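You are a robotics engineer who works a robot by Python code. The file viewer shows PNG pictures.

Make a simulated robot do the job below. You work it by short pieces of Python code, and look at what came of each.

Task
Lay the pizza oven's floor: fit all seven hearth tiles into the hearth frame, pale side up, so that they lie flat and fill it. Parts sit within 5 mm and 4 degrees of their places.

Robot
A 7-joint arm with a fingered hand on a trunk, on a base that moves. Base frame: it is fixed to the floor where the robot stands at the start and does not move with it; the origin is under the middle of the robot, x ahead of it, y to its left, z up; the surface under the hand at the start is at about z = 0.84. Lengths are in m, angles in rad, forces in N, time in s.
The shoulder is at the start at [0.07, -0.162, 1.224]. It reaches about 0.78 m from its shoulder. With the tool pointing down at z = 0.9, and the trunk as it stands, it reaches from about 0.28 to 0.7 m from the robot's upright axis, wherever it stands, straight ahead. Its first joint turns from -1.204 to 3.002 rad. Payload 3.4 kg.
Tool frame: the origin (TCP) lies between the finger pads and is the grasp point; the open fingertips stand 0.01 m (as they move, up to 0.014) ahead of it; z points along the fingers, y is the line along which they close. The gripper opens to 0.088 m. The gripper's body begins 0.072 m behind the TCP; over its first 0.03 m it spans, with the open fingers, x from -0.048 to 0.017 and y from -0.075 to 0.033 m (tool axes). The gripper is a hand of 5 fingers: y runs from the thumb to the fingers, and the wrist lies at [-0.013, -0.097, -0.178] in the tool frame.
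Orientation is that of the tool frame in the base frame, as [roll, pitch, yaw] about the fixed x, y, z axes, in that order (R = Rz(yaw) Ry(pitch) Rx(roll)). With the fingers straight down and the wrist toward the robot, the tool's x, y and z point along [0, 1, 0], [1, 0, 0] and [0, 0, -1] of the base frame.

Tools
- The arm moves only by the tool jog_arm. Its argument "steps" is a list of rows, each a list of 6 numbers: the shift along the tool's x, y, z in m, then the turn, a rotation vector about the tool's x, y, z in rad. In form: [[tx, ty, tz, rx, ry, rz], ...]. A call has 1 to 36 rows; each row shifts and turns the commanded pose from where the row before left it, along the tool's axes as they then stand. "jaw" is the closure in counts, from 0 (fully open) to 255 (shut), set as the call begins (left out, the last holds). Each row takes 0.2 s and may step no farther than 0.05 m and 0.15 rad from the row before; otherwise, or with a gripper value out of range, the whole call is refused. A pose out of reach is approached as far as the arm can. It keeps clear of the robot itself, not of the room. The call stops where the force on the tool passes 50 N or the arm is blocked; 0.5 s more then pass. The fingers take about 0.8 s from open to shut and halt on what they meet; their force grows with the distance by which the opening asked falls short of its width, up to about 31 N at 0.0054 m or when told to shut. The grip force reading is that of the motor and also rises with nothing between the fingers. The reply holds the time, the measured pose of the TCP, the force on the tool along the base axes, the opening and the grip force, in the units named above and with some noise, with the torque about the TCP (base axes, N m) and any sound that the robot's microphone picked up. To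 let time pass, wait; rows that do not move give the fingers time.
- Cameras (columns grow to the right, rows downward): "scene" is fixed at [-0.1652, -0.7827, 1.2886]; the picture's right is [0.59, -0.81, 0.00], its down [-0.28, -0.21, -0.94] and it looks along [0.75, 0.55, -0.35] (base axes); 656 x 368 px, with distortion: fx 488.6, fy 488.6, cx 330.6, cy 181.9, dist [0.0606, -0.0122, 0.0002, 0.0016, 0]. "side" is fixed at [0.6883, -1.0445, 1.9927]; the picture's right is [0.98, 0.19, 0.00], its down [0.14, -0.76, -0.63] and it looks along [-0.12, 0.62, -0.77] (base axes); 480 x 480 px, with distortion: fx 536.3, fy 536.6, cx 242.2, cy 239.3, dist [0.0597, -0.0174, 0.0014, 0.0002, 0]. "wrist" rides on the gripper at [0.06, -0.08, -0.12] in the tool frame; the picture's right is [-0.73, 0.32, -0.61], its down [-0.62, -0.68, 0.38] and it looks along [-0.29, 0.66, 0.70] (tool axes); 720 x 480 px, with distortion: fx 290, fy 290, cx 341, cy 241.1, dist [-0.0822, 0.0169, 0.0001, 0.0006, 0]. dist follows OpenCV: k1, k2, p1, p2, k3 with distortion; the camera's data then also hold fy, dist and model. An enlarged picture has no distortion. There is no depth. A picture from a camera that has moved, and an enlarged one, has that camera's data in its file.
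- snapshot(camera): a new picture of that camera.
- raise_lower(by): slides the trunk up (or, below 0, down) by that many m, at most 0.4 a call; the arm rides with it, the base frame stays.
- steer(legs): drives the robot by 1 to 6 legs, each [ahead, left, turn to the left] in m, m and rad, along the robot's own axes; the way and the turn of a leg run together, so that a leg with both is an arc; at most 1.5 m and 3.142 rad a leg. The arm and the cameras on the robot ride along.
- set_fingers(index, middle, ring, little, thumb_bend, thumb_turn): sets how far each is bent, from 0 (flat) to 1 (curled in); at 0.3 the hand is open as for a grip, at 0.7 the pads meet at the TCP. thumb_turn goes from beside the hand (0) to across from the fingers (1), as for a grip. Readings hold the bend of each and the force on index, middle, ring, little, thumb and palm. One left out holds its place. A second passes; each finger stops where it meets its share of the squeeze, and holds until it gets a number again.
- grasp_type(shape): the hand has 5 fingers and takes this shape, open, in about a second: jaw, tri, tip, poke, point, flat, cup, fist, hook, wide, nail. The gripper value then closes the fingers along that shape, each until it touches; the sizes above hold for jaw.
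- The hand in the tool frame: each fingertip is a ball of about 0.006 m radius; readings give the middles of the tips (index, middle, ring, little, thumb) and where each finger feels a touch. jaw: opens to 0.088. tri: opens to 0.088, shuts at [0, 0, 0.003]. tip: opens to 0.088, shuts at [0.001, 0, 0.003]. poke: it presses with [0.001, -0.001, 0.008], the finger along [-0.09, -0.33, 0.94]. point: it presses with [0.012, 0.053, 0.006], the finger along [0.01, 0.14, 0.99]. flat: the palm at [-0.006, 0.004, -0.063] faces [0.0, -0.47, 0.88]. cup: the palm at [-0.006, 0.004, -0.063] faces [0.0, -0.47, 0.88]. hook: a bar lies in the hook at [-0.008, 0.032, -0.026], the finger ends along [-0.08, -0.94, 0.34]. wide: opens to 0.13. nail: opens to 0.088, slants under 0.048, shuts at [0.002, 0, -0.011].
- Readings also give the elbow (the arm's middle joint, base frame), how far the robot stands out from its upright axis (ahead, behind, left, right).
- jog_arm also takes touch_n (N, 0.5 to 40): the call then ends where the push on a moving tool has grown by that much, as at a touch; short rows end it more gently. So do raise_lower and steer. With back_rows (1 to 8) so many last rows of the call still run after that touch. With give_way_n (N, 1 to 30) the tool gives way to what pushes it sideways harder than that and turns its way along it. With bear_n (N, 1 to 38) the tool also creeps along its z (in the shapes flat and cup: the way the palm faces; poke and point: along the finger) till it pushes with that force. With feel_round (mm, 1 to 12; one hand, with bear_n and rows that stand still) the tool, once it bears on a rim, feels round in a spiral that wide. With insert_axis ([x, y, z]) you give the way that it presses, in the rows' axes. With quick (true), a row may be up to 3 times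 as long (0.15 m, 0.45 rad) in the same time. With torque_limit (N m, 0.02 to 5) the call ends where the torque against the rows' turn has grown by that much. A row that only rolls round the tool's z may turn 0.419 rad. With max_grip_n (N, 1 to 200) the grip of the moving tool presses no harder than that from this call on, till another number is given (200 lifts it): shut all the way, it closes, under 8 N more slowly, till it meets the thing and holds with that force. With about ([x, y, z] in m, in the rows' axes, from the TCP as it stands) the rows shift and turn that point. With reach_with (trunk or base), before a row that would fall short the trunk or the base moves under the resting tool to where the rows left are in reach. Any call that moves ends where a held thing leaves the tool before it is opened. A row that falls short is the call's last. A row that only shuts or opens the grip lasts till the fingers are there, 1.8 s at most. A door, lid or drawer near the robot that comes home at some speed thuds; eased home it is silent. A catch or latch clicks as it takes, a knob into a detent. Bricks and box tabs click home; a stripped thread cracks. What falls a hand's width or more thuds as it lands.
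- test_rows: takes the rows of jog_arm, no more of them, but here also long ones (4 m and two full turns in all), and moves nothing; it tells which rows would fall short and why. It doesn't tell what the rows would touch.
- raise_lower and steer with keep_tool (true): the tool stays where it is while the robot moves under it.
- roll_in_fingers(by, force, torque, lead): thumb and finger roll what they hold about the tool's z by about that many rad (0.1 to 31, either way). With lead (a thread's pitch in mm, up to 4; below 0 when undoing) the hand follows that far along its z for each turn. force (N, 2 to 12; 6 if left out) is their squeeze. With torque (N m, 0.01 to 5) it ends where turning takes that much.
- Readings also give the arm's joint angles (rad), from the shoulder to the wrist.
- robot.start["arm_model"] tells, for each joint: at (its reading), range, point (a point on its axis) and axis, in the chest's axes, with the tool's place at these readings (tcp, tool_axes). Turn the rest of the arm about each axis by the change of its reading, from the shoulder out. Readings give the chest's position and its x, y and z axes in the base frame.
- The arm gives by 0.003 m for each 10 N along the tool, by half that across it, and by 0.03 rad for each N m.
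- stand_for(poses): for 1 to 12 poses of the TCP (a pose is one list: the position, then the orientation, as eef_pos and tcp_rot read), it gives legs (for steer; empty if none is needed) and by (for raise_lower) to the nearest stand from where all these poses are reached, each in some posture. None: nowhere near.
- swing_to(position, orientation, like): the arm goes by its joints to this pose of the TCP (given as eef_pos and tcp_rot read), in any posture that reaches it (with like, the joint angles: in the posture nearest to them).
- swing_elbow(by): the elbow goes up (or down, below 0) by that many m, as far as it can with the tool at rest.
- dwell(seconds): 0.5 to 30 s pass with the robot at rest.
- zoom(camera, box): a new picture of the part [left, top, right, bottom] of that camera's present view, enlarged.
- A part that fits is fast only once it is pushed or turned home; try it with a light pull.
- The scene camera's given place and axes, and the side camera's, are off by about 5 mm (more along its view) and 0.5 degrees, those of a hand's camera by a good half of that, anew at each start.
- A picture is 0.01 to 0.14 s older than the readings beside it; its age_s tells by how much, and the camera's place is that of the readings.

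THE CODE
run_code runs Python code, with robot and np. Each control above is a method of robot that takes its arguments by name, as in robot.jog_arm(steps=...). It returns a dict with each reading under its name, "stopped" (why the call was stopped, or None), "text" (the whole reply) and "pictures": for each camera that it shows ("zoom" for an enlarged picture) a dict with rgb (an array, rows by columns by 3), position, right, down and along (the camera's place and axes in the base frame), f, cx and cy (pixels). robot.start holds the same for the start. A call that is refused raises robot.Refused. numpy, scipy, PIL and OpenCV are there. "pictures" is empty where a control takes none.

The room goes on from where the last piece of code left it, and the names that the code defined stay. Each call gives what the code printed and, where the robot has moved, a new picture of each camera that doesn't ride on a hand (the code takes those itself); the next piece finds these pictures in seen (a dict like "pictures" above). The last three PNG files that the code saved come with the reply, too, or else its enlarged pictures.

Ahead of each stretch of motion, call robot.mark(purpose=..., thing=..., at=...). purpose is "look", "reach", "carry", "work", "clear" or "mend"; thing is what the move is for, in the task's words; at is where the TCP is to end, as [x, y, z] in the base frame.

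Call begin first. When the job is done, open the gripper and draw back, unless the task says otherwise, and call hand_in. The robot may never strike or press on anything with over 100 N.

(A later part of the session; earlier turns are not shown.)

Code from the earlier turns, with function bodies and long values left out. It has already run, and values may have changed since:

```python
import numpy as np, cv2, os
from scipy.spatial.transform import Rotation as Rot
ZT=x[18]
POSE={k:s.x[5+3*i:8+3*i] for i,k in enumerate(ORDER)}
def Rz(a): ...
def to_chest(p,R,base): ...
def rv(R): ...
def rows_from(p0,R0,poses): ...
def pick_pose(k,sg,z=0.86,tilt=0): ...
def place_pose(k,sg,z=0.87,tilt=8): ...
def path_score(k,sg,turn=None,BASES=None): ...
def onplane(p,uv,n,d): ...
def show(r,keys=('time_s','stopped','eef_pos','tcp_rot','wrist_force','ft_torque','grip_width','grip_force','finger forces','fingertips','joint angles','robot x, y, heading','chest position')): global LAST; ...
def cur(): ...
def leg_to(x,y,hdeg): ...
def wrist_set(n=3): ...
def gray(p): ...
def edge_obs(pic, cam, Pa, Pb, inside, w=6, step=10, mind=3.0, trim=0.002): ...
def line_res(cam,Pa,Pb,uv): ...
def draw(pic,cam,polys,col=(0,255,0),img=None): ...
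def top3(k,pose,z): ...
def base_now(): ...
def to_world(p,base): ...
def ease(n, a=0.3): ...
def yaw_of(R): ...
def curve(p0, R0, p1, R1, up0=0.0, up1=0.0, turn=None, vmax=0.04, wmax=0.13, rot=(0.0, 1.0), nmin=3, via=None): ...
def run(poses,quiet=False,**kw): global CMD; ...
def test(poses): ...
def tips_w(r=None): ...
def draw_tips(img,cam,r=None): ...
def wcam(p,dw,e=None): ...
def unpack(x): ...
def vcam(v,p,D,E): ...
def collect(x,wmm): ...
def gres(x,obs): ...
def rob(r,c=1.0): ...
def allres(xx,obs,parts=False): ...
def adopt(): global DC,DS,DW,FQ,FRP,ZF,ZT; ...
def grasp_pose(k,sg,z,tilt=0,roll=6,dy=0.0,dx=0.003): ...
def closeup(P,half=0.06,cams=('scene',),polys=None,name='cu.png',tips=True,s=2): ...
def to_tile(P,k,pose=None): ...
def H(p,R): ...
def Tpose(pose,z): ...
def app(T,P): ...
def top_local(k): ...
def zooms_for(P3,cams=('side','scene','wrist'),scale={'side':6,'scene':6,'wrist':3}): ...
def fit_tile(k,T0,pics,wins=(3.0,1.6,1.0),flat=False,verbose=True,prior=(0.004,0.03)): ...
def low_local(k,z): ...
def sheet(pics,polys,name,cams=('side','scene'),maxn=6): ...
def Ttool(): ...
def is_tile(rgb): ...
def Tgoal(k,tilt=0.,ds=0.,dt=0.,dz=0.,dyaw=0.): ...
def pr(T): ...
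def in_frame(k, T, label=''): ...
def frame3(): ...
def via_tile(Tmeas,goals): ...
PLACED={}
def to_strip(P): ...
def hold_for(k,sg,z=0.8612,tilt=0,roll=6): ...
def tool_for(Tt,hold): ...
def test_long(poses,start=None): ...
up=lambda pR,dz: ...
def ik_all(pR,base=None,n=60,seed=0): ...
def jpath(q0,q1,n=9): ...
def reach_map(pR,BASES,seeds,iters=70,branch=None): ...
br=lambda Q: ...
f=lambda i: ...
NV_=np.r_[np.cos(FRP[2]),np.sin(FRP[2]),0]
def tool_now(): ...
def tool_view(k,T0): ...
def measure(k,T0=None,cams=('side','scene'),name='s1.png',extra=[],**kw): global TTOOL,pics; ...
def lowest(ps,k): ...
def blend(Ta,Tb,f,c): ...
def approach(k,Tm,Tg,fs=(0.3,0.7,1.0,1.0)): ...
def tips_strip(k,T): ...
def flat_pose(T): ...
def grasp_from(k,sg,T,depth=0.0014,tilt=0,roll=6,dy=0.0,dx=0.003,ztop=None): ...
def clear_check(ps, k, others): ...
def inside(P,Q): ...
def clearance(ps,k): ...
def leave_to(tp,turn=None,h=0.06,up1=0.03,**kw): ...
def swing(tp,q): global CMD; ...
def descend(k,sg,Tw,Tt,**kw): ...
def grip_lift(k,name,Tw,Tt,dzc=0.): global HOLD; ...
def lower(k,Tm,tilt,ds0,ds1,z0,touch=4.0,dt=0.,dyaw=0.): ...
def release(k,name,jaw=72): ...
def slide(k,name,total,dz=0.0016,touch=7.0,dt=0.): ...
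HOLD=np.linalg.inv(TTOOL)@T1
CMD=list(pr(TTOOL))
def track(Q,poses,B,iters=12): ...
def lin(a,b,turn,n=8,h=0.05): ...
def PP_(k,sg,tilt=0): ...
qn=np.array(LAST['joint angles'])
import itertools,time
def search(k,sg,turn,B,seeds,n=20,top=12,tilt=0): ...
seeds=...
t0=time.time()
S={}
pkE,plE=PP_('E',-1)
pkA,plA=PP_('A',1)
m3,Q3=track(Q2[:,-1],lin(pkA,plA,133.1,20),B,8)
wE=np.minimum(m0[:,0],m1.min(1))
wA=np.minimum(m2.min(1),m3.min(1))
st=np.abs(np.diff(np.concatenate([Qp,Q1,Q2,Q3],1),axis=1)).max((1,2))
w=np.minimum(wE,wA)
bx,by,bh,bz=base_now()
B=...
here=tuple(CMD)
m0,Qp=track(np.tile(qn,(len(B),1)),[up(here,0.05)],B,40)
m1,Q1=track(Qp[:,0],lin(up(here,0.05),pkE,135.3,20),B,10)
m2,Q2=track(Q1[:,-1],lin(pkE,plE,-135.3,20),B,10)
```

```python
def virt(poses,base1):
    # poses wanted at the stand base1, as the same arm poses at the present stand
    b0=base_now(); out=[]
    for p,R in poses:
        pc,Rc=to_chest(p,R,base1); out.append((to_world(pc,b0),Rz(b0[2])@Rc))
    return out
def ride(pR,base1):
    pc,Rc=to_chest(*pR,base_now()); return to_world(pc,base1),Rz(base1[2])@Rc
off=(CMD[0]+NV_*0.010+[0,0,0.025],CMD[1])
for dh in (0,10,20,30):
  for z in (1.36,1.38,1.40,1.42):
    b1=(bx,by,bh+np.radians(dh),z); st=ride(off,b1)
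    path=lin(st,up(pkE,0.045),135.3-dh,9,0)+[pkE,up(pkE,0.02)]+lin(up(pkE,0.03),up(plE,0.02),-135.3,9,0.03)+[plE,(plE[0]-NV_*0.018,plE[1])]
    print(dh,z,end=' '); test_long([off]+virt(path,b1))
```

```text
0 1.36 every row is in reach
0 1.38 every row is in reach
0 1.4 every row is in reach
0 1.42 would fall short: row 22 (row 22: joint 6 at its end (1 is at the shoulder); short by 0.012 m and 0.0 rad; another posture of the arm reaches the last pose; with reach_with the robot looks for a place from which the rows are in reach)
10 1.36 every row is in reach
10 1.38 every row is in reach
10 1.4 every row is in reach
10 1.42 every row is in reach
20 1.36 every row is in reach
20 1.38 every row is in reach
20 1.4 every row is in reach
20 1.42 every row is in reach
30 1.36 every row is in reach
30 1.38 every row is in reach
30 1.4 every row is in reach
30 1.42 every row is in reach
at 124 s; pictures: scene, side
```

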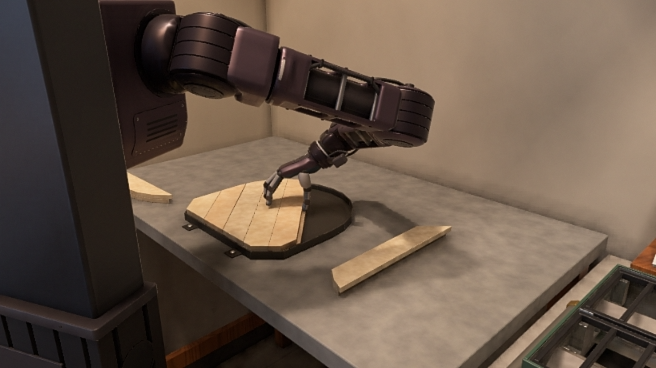

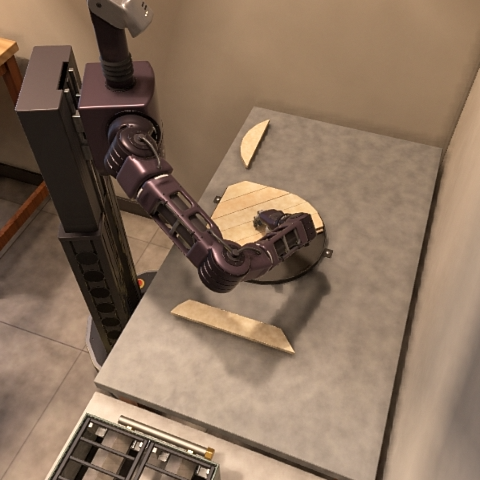

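```python
robot.mark(purpose='clear',thing='fifth hearth tile',at=[float(v) for v in CMD[0]+NV_*0.010+[0,0,0.18]])
p0,R0=CMD
r=run([(p0+NV_*a+[0,0,b],R0) for a,b in ((0.004,0.002),(0.008,0.011),(0.010,0.025))],quiet=True)
r=robot.raise_lower(by=0.157); show(r)
TTOOL=tool_now()[0]; CMD=list(pr(TTOOL))
g=grasp_from('E',-1,Tpose(POSE['E'],ZT),dx=0.002); tp=up(g,0.045)
ps=curve(*CMD,*tp,up1=0.04,turn=(yaw_of(tp[1])-yaw_of(CMD[1]))%360,vmax=0.04)
test(ps); print(np.array([p for p,R in ps]).round(3)[::3])
PLACED['F']=measure('F',PLACED['F'],extra=[frame3()[1]],wins=(2,1.0))
```

```text
time_s 125.8
stopped None
eef_pos [0.5814, -0.1324, 0.8975]
wrist_force [0.2, 0.1, -0.7]
grip_width 0.0626
joint angles [1.073, 0.96, -1.466, 1.726, 2.135, -1.157, -1.431]
* joints allow a turn about the tool's z of [0.873, -2.094]
rows 3 err mm [ 0.4 -1.4 -2.7] err deg [ 0.04 -0.02 -0.02]
time_s 128.3
stopped None
eef_pos [0.5811, -0.1319, 1.0531]
tcp_rot [2.928, -0.093, -2.496]
wrist_force [0.5, -0.2, 0.2]
ft_torque [0.0, -0.02, 0.0]
grip_width 0.0626
grip_force 0.1
finger forces [0.0, 0.0, 0.0, 0.1, 0.0, 0.2]
fingertips [[0.0052, 0.0383, 0.0048], [-0.009, 0.0375, 0.0032], [-0.0232, 0.0372, 0.0012], [-0.035, 0.037, -0.0107], [-0.0001, -0.0379, 0.0026]]
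joint angles [1.082, 0.96, -1.477, 1.726, 2.142, -1.152, -1.435]
robot x, y, heading [0.1887, -0.1062, 0.264]
chest position [0.1925, -0.1071, 1.374]
25 max step 0.031 0.123 every row is in reach
[[ 0.579 -0.134  1.054]
 [ 0.573 -0.183  1.035]
 [ 0.563 -0.266  1.002]
 [ 0.555 -0.33   0.973]
 [ 0.551 -0.369  0.952]
 [ 0.548 -0.39   0.935]
 [ 0.547 -0.397  0.921]
 [ 0.547 -0.398  0.91 ]
 [ 0.547 -0.398  0.906]]
F shift mm [-0.13  0.27 -0.28] turn deg [-0.04  0.19  0.04] sd [0.06 0.11 0.09] [0.03 0.13 0.03]
   side 173 median |res| mm 0.04 edges [0, 1, 2, 3, 4, 5]
   scene 111 median |res| mm 0.08 edges [0, 1, 2, 3, 4, 5]
 F low edge off (s,t,z) mm [-2.97  0.14  0.53] pitch/tilt/yaw deg [ 0.01 -0.69 -0.08]
at 128 s; pictures: scene, side, s1.png
```

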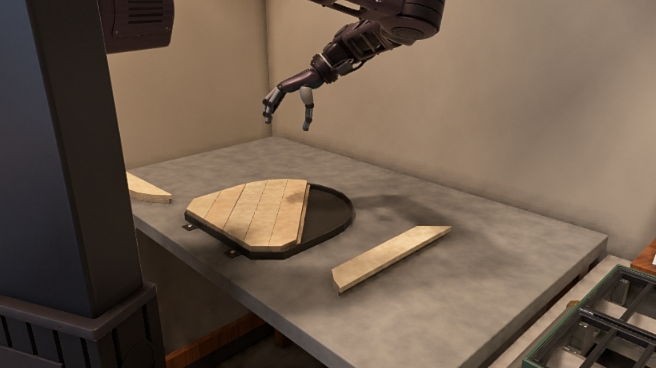

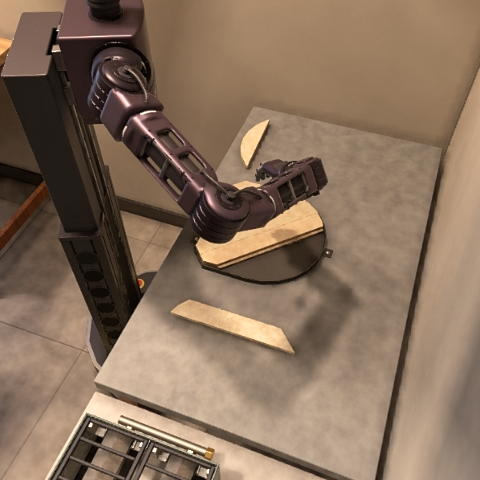

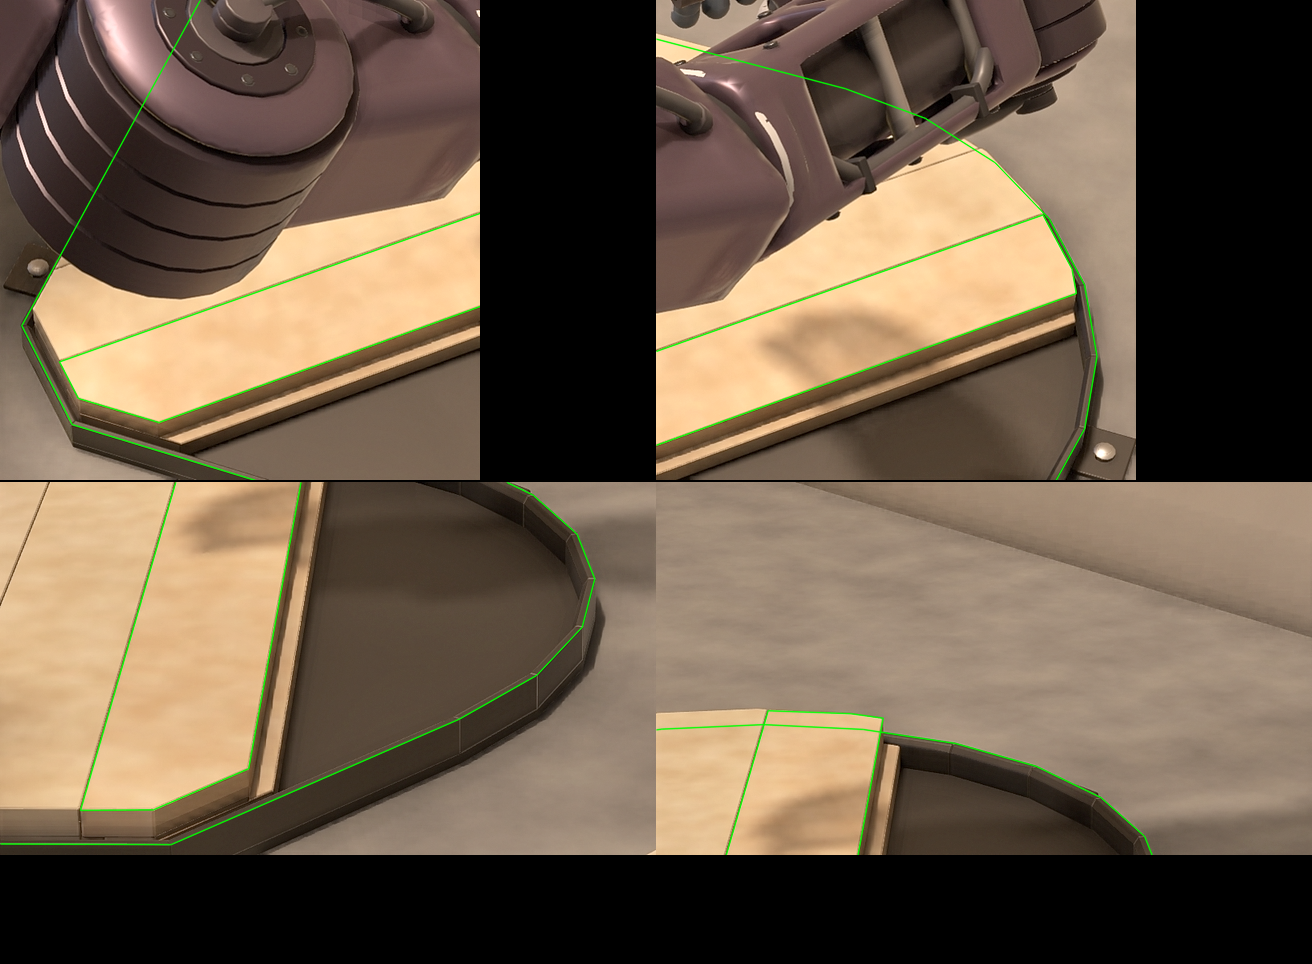

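```python
robot.mark(purpose='reach',thing='sixth hearth tile',at=[float(v) for v in g[0]])
ps=curve(*CMD,*tp,up1=0.04,turn=(yaw_of(tp[1])-yaw_of(CMD[1]))%360,vmax=0.04,rot=(0.,0.92),wmax=0.135)
test(ps)
r=run(ps,jaw=72)
Tw,Tt=tool_view('E',Tpose(POSE['E'],ZT))
print('wanted',grasp_from('E',-1,Tw,dx=0.002)[0]-Tt[:3,3])
```

```text
26 max step 0.034 0.129 every row is in reach
time_s 133.8
stopped None
eef_pos [0.5466, -0.3997, 0.9048]
tcp_rot [3.14, -0.099, -0.17]
wrist_force [0.0, 0.5, -0.2]
ft_torque [-0.04, 0.03, -0.03]
grip_width 0.0624
grip_force 0.1
finger forces [0.0, 0.0, 0.0, 0.1, 0.0, 0.1]
fingertips [[0.0052, 0.0383, 0.0048], [-0.009, 0.0375, 0.0032], [-0.0232, 0.0372, 0.0012], [-0.035, 0.037, -0.0107], [-0.0001, -0.0379, 0.0026]]
joint angles [1.304, 0.976, -2.508, 1.901, 0.853, -1.278, -2.868]
robot x, y, heading [0.1887, -0.1062, 0.264]
chest position [0.1935, -0.1068, 1.3764]
* joints allow a turn about the tool's z of [2.967, -0.349]
rows 26 err mm [-0.3 -1.2 -1. ] err deg [-0.03  0.34 -0.05]
E shift mm [-1.68 -1.04  0.2 ] turn deg [-0.04 -0.01 -0.09] sd [0.24 0.47 0.42] [0.16 0.17 0.11]
   wrist 244 median |res| mm 0.1 edges [0, 1, 2, 3, 4]
tool [ 0.5475 -0.401   0.9068] tips in tile frame (s from faces, t, z from top) mm
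[[14.3 13.5 13.2 13.  12.6]
 [-7.7  6.6 20.9 33.8 -2.1]
 [40.2 40.5 41.1 51.8 41.7]]
wanted [ 0.0002  0.0006 -0.0458]
at 134 s; pictures: scene, side, 675_zoom.png, 676_zoom.png, 677_zoom.png
```

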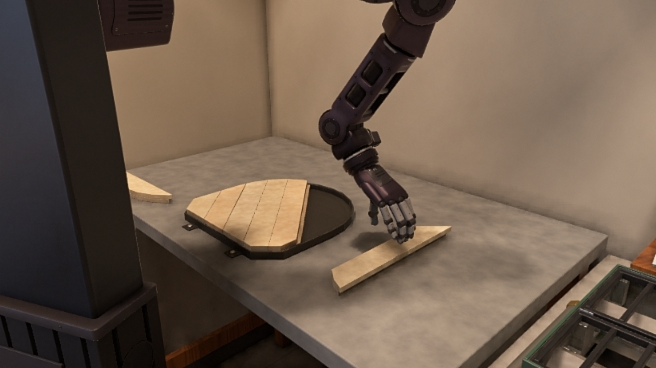

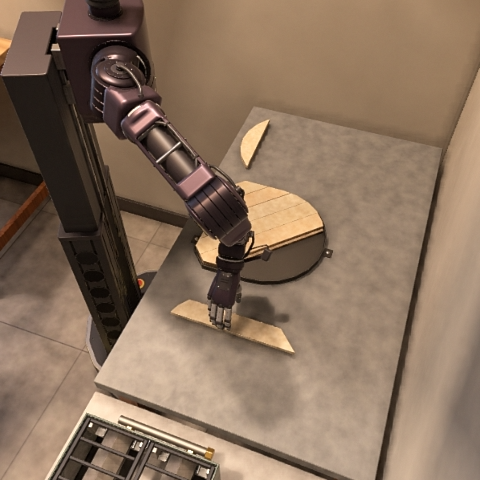

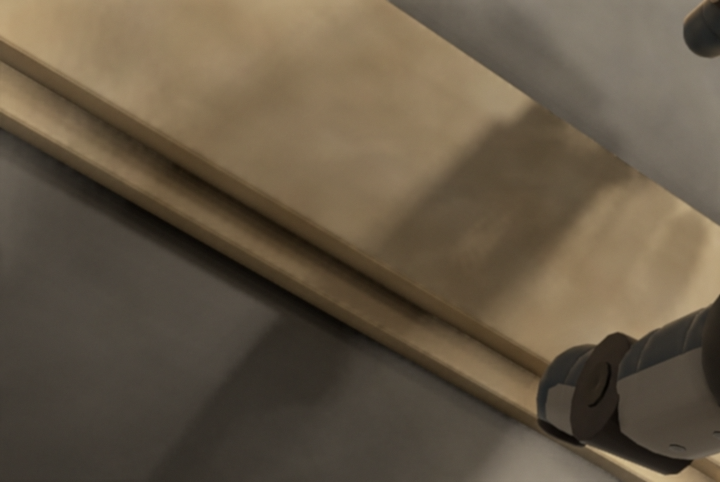

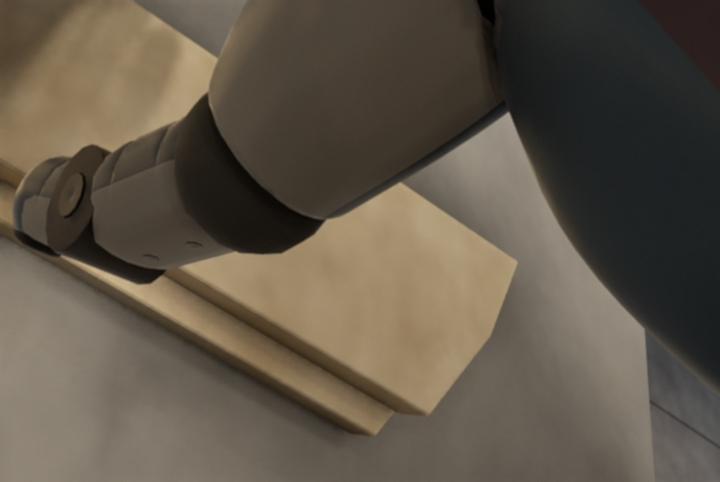

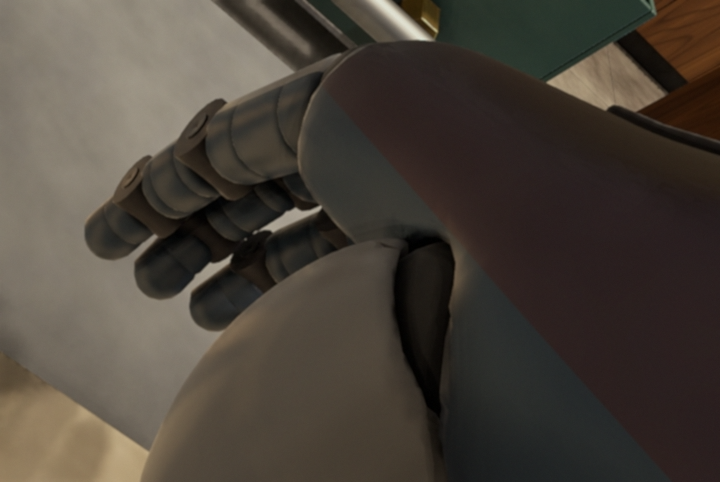

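```python
Tw,Tt,w=descend('E',-1,Tw,Tt,dx=0.002)
```

```text
time_s 134.9
stopped None
eef_pos [0.5466, -0.3989, 0.8588]
wrist_force [0.1, -0.6, 0.0]
grip_width 0.0624
joint angles [1.143, 0.892, -2.442, 1.726, 0.845, -1.199, -2.861]
* joints allow a turn about the tool's z of [6.283, -0.524]
rows 4 err mm [-0.5 -1.  -1.3] err deg [-0.03  0.34  0.05]
E shift mm [-0.36  0.96 -0.37] turn deg [-0.   -0.01 -0.  ] sd [0.22 0.45 0.3 ] [0.15 0.17 0.12]
   wrist 296 median |res| mm 0.03 edges [1, 2, 3, 4]
tool [ 0.5467 -0.401   0.8601] tips in tile frame (s from faces, t, z from top) mm
[[14.1 13.3 13.  12.8 12.8]
 [-7.8  6.5 20.8 33.7 -2.3]
 [-6.1 -5.9 -5.3  5.4 -4.7]]
wanted [-0.0001  0.0005  0.0006]
at 135 s; pictures: scene, side, 683_zoom.png, 684_zoom.png, 685_zoom.png
```

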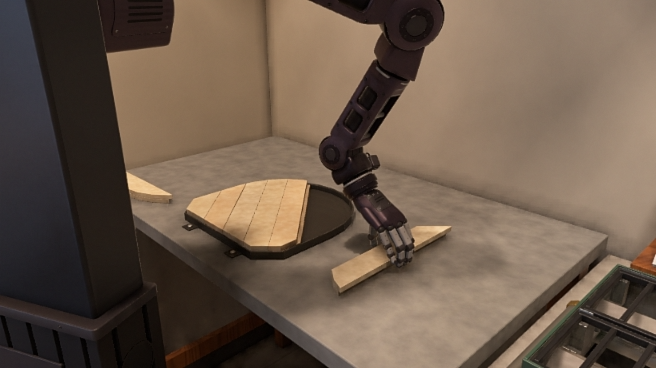

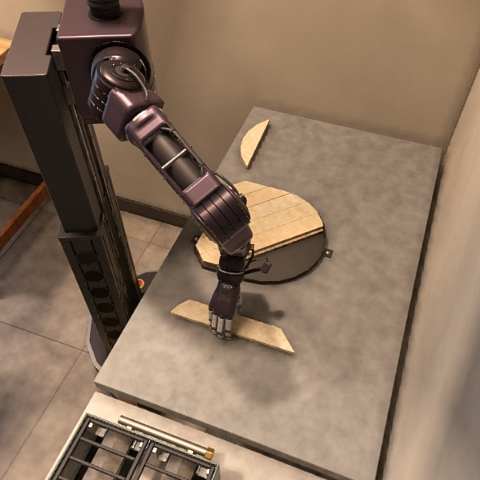

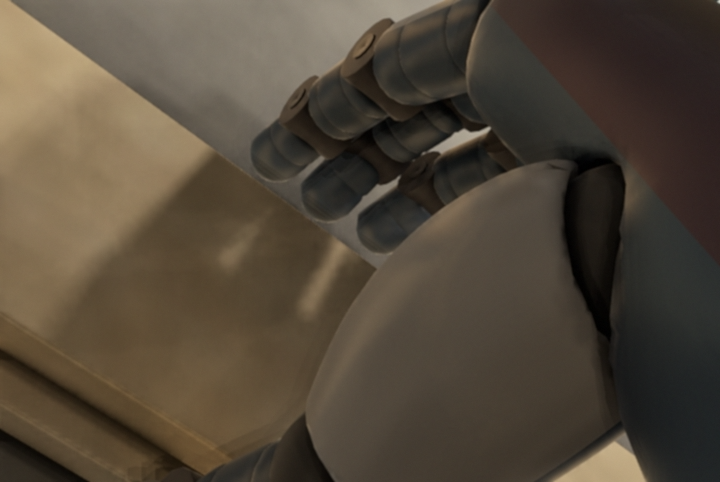

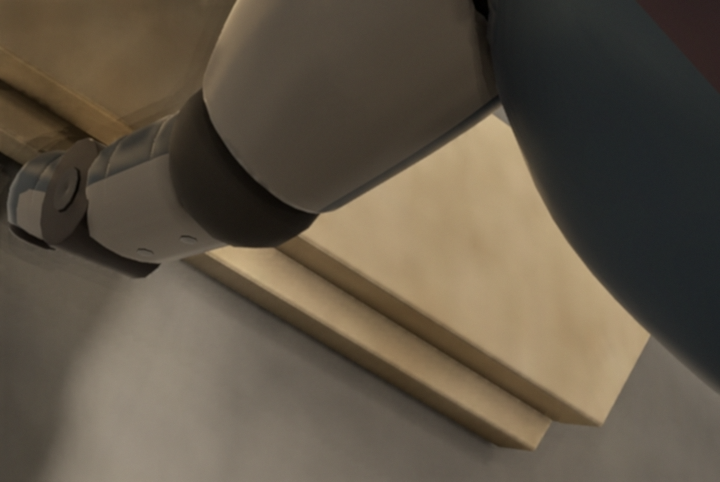

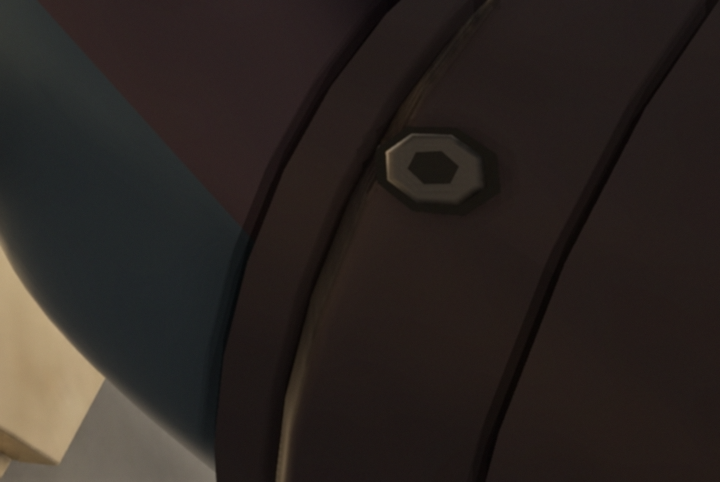

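```python
T1=grip_lift('E','sixth hearth tile',Tw,Tt,dzc=0.0005)
print(HOLD.round(4)); print(Rot.from_matrix(T1[:3,:3]).as_euler('xyz',degrees=True).round(2))
```

```text
time_s 136.7
stopped None
eef_pos [0.5478, -0.399, 0.8597]
tcp_rot [3.14, -0.096, -0.169]
wrist_force [-0.9, 0.6, 0.4]
ft_torque [0.04, 0.01, 0.09]
grip_width 0.0328
grip_force 30.6
finger forces [16.3, 8.4, 4.0, 1.4, 30.1, 0.1]
fingertips [[0.0049, 0.0284, 0.0035], [-0.0101, 0.0284, 0.0023], [-0.0229, 0.0287, 0.0006], [-0.035, 0.0238, -0.0101], [-0.0006, -0.029, 0.0027]]
joint angles [1.145, 0.894, -2.442, 1.73, 0.841, -1.199, -2.862]
robot x, y, heading [0.1887, -0.1062, 0.264]
chest position [0.1928, -0.1064, 1.3768]
* mean force [-0.41, 0.38, 0.26]
* touch [[0.0048, 0.0243, 0.0032], [-0.0087, 0.0251, 0.0025], [-0.0226, 0.0249, 0.002], [-0.0365, 0.0237, -0.0059], [-0.0023, -0.0291, 0.0072]]
* joints allow a turn about the tool's z of [6.283, -0.524]
rows 4 err mm [ 0.7 -1.1 -0.9] err deg [-0.    0.51  0.1 ]
[[ 0.0559 -0.0116 -0.0041]
 [ 0.0551  0.0019 -0.0047]
 [ 0.0553  0.0158 -0.0056]
 [ 0.0565  0.0304  0.0009]
 [ 0.1093 -0.0048 -0.009 ]] 0.05605203761882947 0.10537571686041149
time_s 137.8
stopped None
eef_pos [0.5485, -0.4003, 0.8776]
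tcp_rot [3.14, -0.099, -0.171]
wrist_force [0.5, 0.2, -5.5]
ft_torque [-0.01, 0.01, 0.0]
grip_width 0.0328
grip_force 31.2
finger forces [17.2, 8.2, 3.7, 0.8, 29.6, 0.0]
fingertips [[0.0049, 0.0284, 0.0035], [-0.0097, 0.0277, 0.003], [-0.0228, 0.0284, 0.0008], [-0.035, 0.0238, -0.0101], [0.0009, -0.0288, 0.0029]]
joint angles [1.201, 0.937, -2.45, 1.803, 0.841, -1.241, -2.869]
robot x, y, heading [0.1887, -0.1062, 0.264]
chest position [0.1931, -0.1074, 1.3754]
* touch [[0.0049, 0.0247, 0.0031], [-0.0108, 0.0249, 0.0029], [-0.0229, 0.025, 0.0018], [-0.0357, 0.0237, -0.0059], [-0.0018, -0.0288, 0.0072]]
* joints allow a turn about the tool's z of [2.967, -0.524]
rows 4 err mm [ 1.4 -2.4 -1. ] err deg [-0.03  0.34 -0.01]
E shift mm [ 1.91 -1.48 -1.46] turn deg [-0.11 -0.41 -1.04] sd [0.08 0.11 0.09] [0.04 0.11 0.05]
   side 111 median |res| mm 0.08 edges [0, 1, 2, 3, 4]
   scene 213 median |res| mm 0.06 edges [0, 1, 2, 3, 4]
 E low edge off (s,t,z) mm [  90.23 -174.61   13.52] pitch/tilt/yaw deg [ -0.13  -0.53 134.18]
[[ 0.02   -0.9953  0.0951 -0.0066]
 [-0.9998 -0.0191  0.0108  0.0787]
 [-0.0089 -0.0953 -0.9954  0.0002]
 [ 0.      0.      0.      1.    ]]
[-0.13 -0.53 79.23]
at 138 s; pictures: scene, side, s1.png
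```

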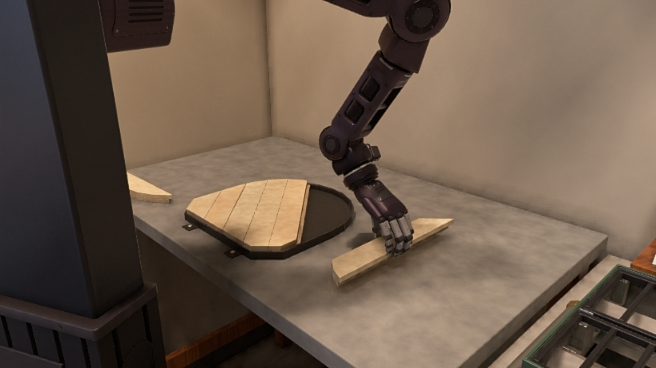

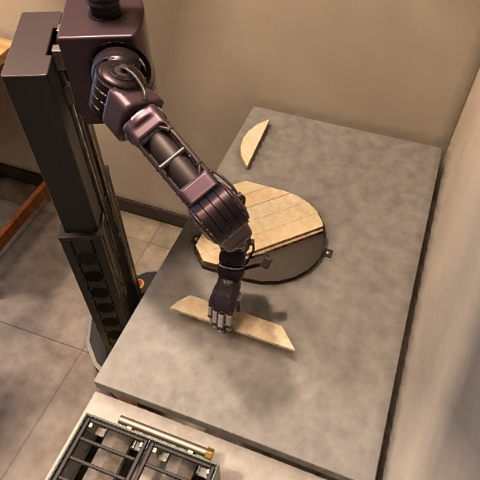

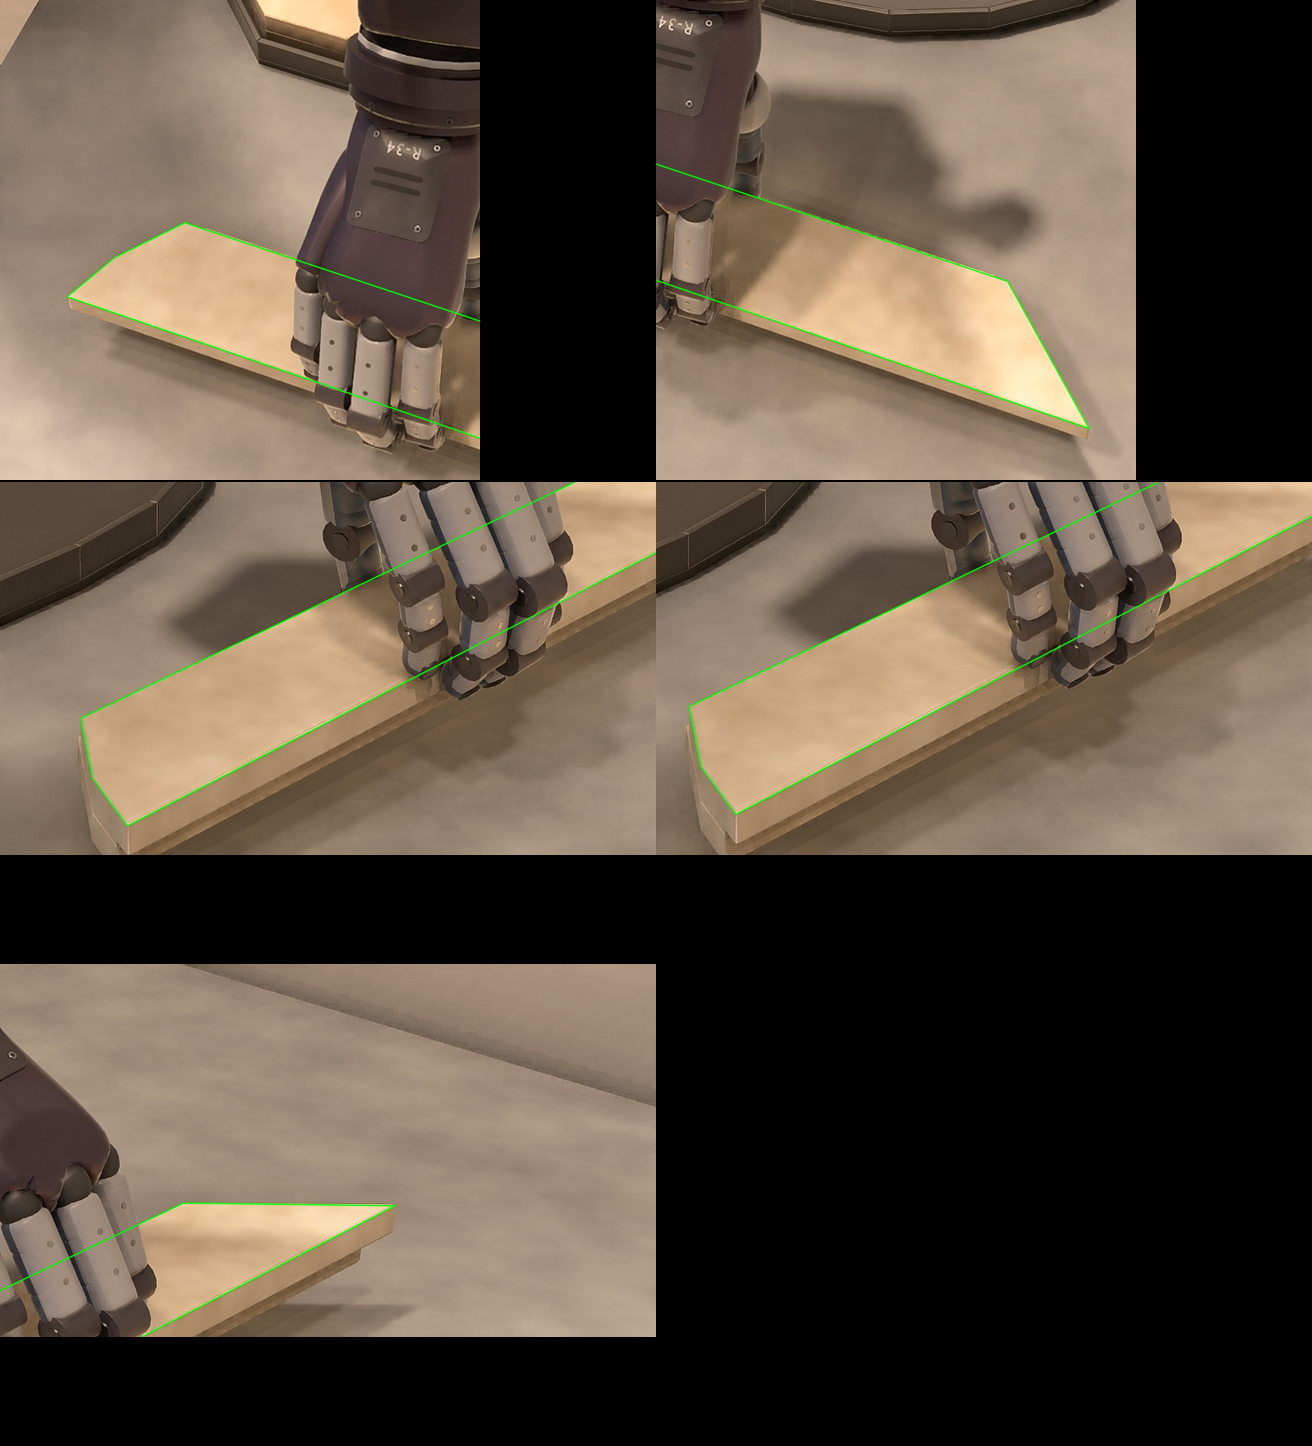

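```python
CMD=list(pr(TTOOL))
tp=tool_for(Tgoal('E',12,ds=-0.001,dz=0.019),HOLD)
ps=curve(*CMD,*tp,up0=0.04,up1=0.035,rot=(0.12,0.9),vmax=0.03)
test(ps); cl=clearance(ps,'E'); print(cl); print(np.array([p[2] for p,R in ps]).round(3))
ok='every row' in robot.test_rows(steps=rows_from(CMD[0],CMD[1],ps))['text'].split('\n')[0]
if ok and cl.min()>=5 and len(ps)<=36:
    r=run(ps)
    T1=measure('E',extra=[frame3()[1]],wins=(7,4,2,1.0),prior=(0.005,0.06))
    print((np.linalg.inv(TTOOL)@T1-HOLD).round(4))
```

```text
26 max step 0.013 0.125 every row is in reach
[20. 28. 38. 44. 48. 51. 53. 39. 32. 33. 33. 34. 34. 34. 34. 34. 34. 34. 34. 33. 33. 30. 26. 18. 11.  8.]
[0.882 0.89  0.901 0.907 0.91  0.914 0.916 0.918 0.92  0.921 0.922 0.923 0.923 0.923 0.923 0.923 0.923 0.922 0.921 0.919 0.917 0.914 0.91  0.902
 0.895 0.892]
time_s 143.4
stopped None
eef_pos [0.6281, -0.168, 0.8901]
tcp_rot [2.921, -0.087, -2.495]
wrist_force [0.0, -0.2, -6.2]
ft_torque [-0.02, -0.01, 0.05]
grip_width 0.0323
grip_force 30.9
finger forces [15.3, 8.2, 4.1, 0.1, 29.0, 0.0]
fingertips [[0.0052, 0.027, 0.0027], [-0.0097, 0.0278, 0.0035], [-0.0228, 0.0284, 0.0008], [-0.035, 0.0238, -0.0101], [-0.0008, -0.0282, 0.0032]]
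joint angles [0.998, 0.616, -1.862, 0.862, 2.543, -1.19, -2.162]
robot x, y, heading [0.1887, -0.1062, 0.264]
chest position [0.1943, -0.1065, 1.3769]
* touch [[0.0044, 0.025, 0.0027], [-0.009, 0.0256, 0.0025], [-0.0224, 0.0246, 0.0008], None, [-0.0005, -0.0248, 0.0028]]
* joints allow a turn about the tool's z of [1.571, -0.349]
rows 26 err mm [ 2.   1.3 -1.5] err deg [ 0.05 -0.11 -0.26]
E shift mm [-1.72  3.32 -0.53] turn deg [ 0.14 -0.44  0.97] sd [0.08 0.17 0.12] [0.04 0.29 0.04]
   side 85 median |res| mm 0.09 edges [0, 2, 3, 4]
   scene 67 median |res| mm 0.19 edges [0, 1, 2, 3, 4]
 E low edge off (s,t,z) mm [-2.73  5.65 20.07] pitch/tilt/yaw deg [ 0.55 11.59  0.94]
[[-0.0161  0.      0.0024 -0.0021]
 [-0.0001  0.017   0.0077  0.0013]
 [-0.0093 -0.0023  0.0003  0.001 ]
 [ 0.      0.      0.      0.    ]]
at 143 s; pictures: scene, side, s1.png
```

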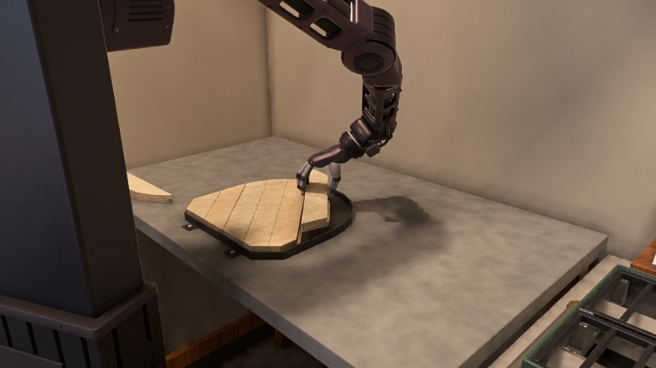

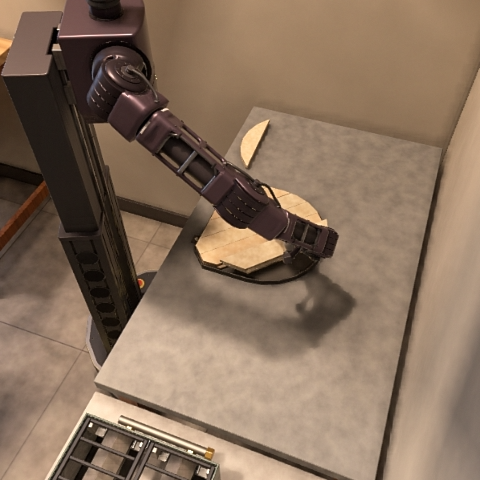

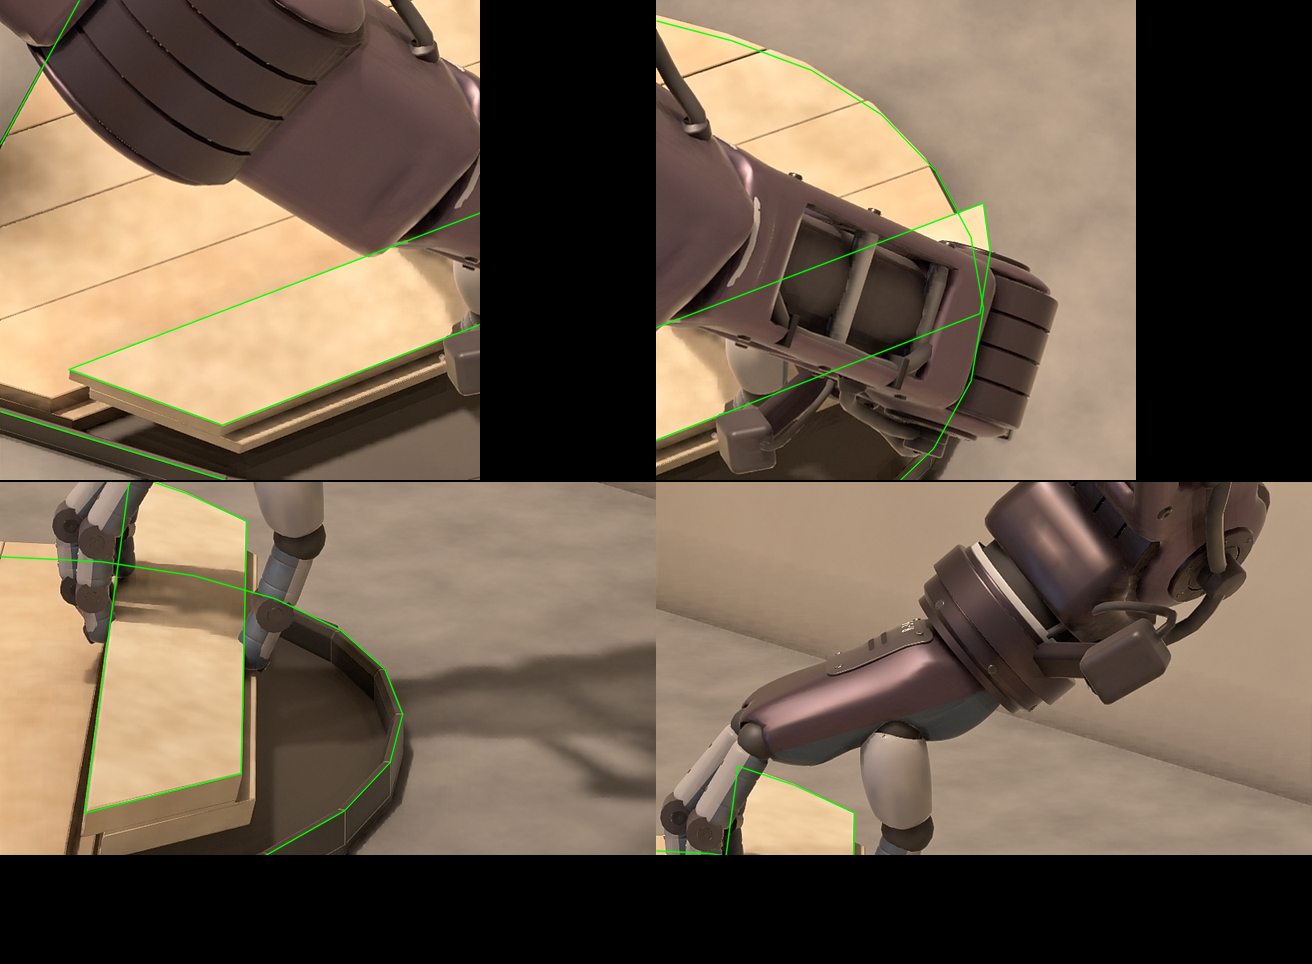

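```python
HOLD=np.linalg.inv(TTOOL)@T1
r=run(approach('E',T1,Tgoal('E',12,ds=-0.002,dt=-0.0002,dz=0.014)))
T1=measure('E',extra=[frame3()[1]],wins=(4,2,1.0))
```

```text
time_s 144.4
stopped None
eef_pos [0.6252, -0.1709, 0.8839]
tcp_rot [2.918, -0.093, -2.507]
wrist_force [0.2, 0.3, -5.4]
ft_torque [-0.01, 0.02, -0.01]
grip_width 0.0323
grip_force 31.0
finger forces [16.2, 8.9, 4.5, 0.1, 30.8, 0.0]
fingertips [[0.0049, 0.0278, 0.0034], [-0.0097, 0.0278, 0.0035], [-0.0228, 0.0284, 0.0008], [-0.035, 0.0238, -0.0101], [-0.0004, -0.0284, 0.0023]]
joint angles [0.979, 0.618, -1.855, 0.853, 2.545, -1.187, -2.166]
robot x, y, heading [0.1887, -0.1062, 0.264]
chest position [0.1943, -0.1066, 1.3769]
* touch [[0.0048, 0.0255, 0.0021], [-0.0089, 0.0252, 0.0028], [-0.0229, 0.0254, 0.0011], None, [0.0006, -0.0238, 0.004]]
* joints allow a turn about the tool's z of [1.571, -0.349]
rows 4 err mm [ 2.9  2.1 -1.9] err deg [-0.05 -0.4  -0.14]
E shift mm [ 0.16 -0.22  0.95] turn deg [-0.07  0.03 -0.71] sd [0.07 0.15 0.11] [0.04 0.28 0.04]
   side 87 median |res| mm 0.08 edges [0, 2, 3, 4]
   scene 67 median |res| mm 0.08 edges [0, 1, 2, 3, 4]
 E low edge off (s,t,z) mm [-2.13 -0.9  14.31] pitch/tilt/yaw deg [ 0.02 11.73 -0.63]
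at 144 s; pictures: scene, side, s1.png
```

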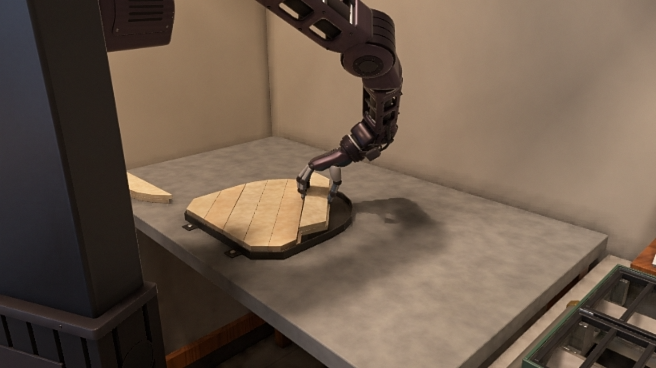

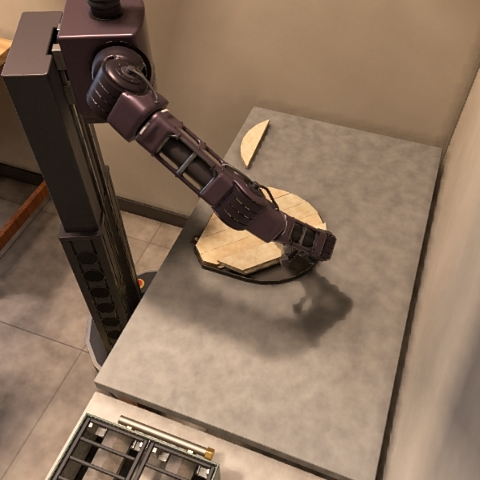

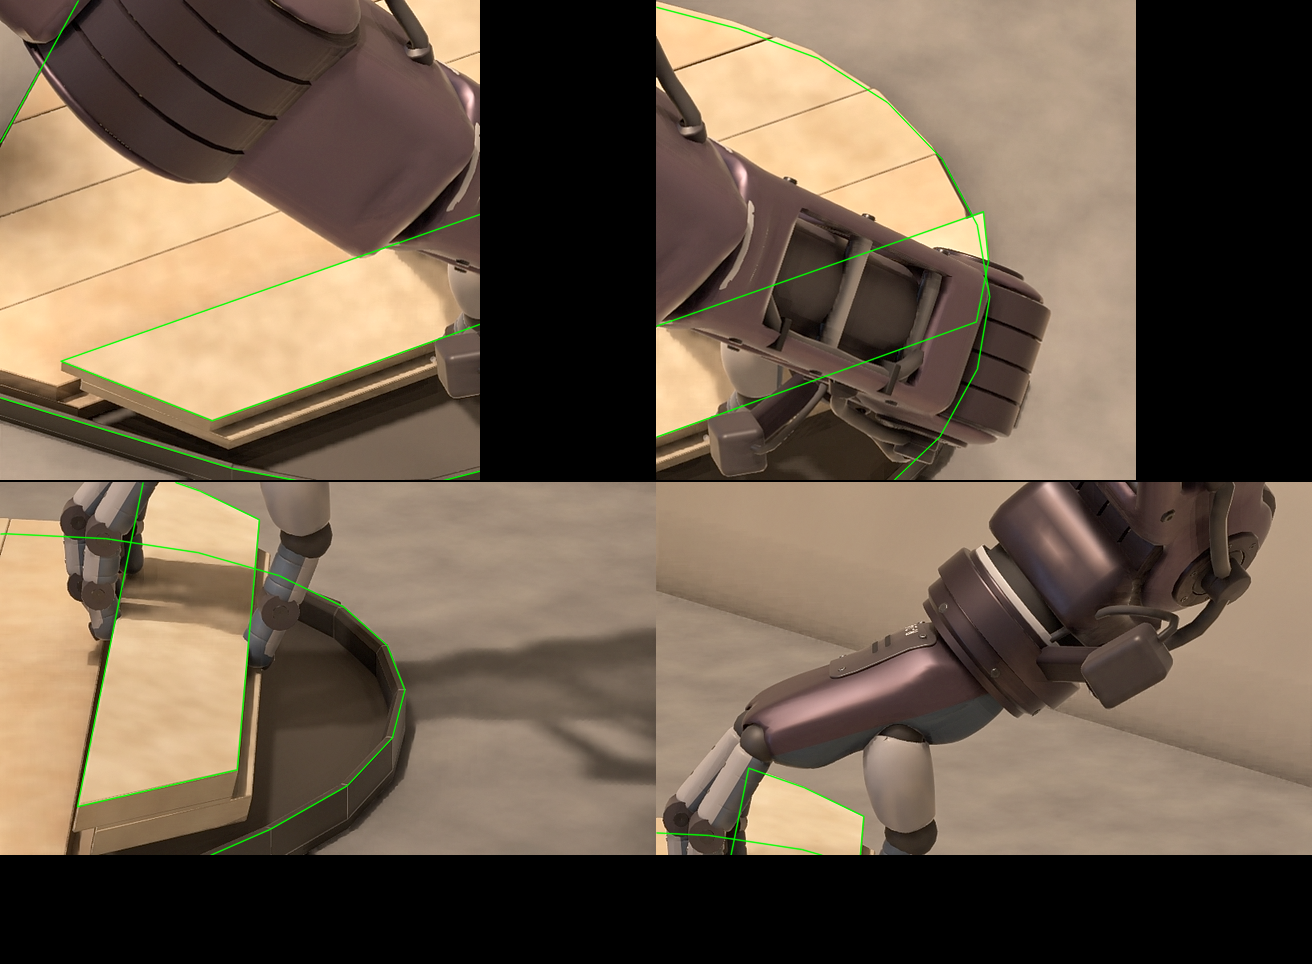

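```python
HOLD=np.linalg.inv(TTOOL)@T1
r=lower('E',T1,12,-0.0020,-0.0022,0.0143,dt=-0.0002,dyaw=-0.2)
T1=measure('E',extra=[frame3()[1]],wins=(4,2,1.0))
```

```text
time_s 147.3
stopped stopped in row 11: the force on the tool changed by as much as was asked; the commanded pose now lies on the row's line, as far along as the tool got
eef_pos [0.6257, -0.1716, 0.8696]
tcp_rot [2.919, -0.094, -2.5]
wrist_force [-0.1, 0.9, -3.2]
ft_torque [-0.03, 0.02, -0.01]
grip_width 0.0328
grip_force 30.3
finger forces [16.6, 8.9, 4.6, 0.1, 31.2, 0.0]
fingertips [[0.005, 0.0279, 0.0032], [-0.0097, 0.0278, 0.0035], [-0.0228, 0.0284, 0.0008], [-0.035, 0.0238, -0.0101], [-0.0004, -0.0284, 0.0023]]
joint angles [0.939, 0.559, -1.834, 0.728, 2.546, -1.232, -2.215]
robot x, y, heading [0.1887, -0.1062, 0.264]
chest position [0.1939, -0.1063, 1.3769]
* touch [[0.0057, 0.0247, 0.0027], [-0.0088, 0.0253, 0.003], [-0.0221, 0.0252, 0.0006], None, [-0.0002, -0.0242, 0.0029]]
* joints allow a turn about the tool's z of [1.745, -0.175]
* stopped in row 11 the force on the tool changed by as much as was asked; the commanded pose now lies on the row's line, as far along as the tool got
rows 11 err mm [ 3.   1.1 -0.4] err deg [-0.34 -0.56 -0.16]
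E shift mm [-0.67 -1.87  0.43] turn deg [ 0.16 -0.57  0.18] sd [0.07 0.15 0.12] [0.04 0.28 0.04]
   side 87 median |res| mm 0.08 edges [0, 2, 3, 4]
   scene 62 median |res| mm 0.14 edges [0, 1, 2, 3, 4]
 E low edge off (s,t,z) mm [-1.77 -0.12  0.39] pitch/tilt/yaw deg [ 0.04 11.14 -0.11]
at 147 s; pictures: scene, side, s1.png
```

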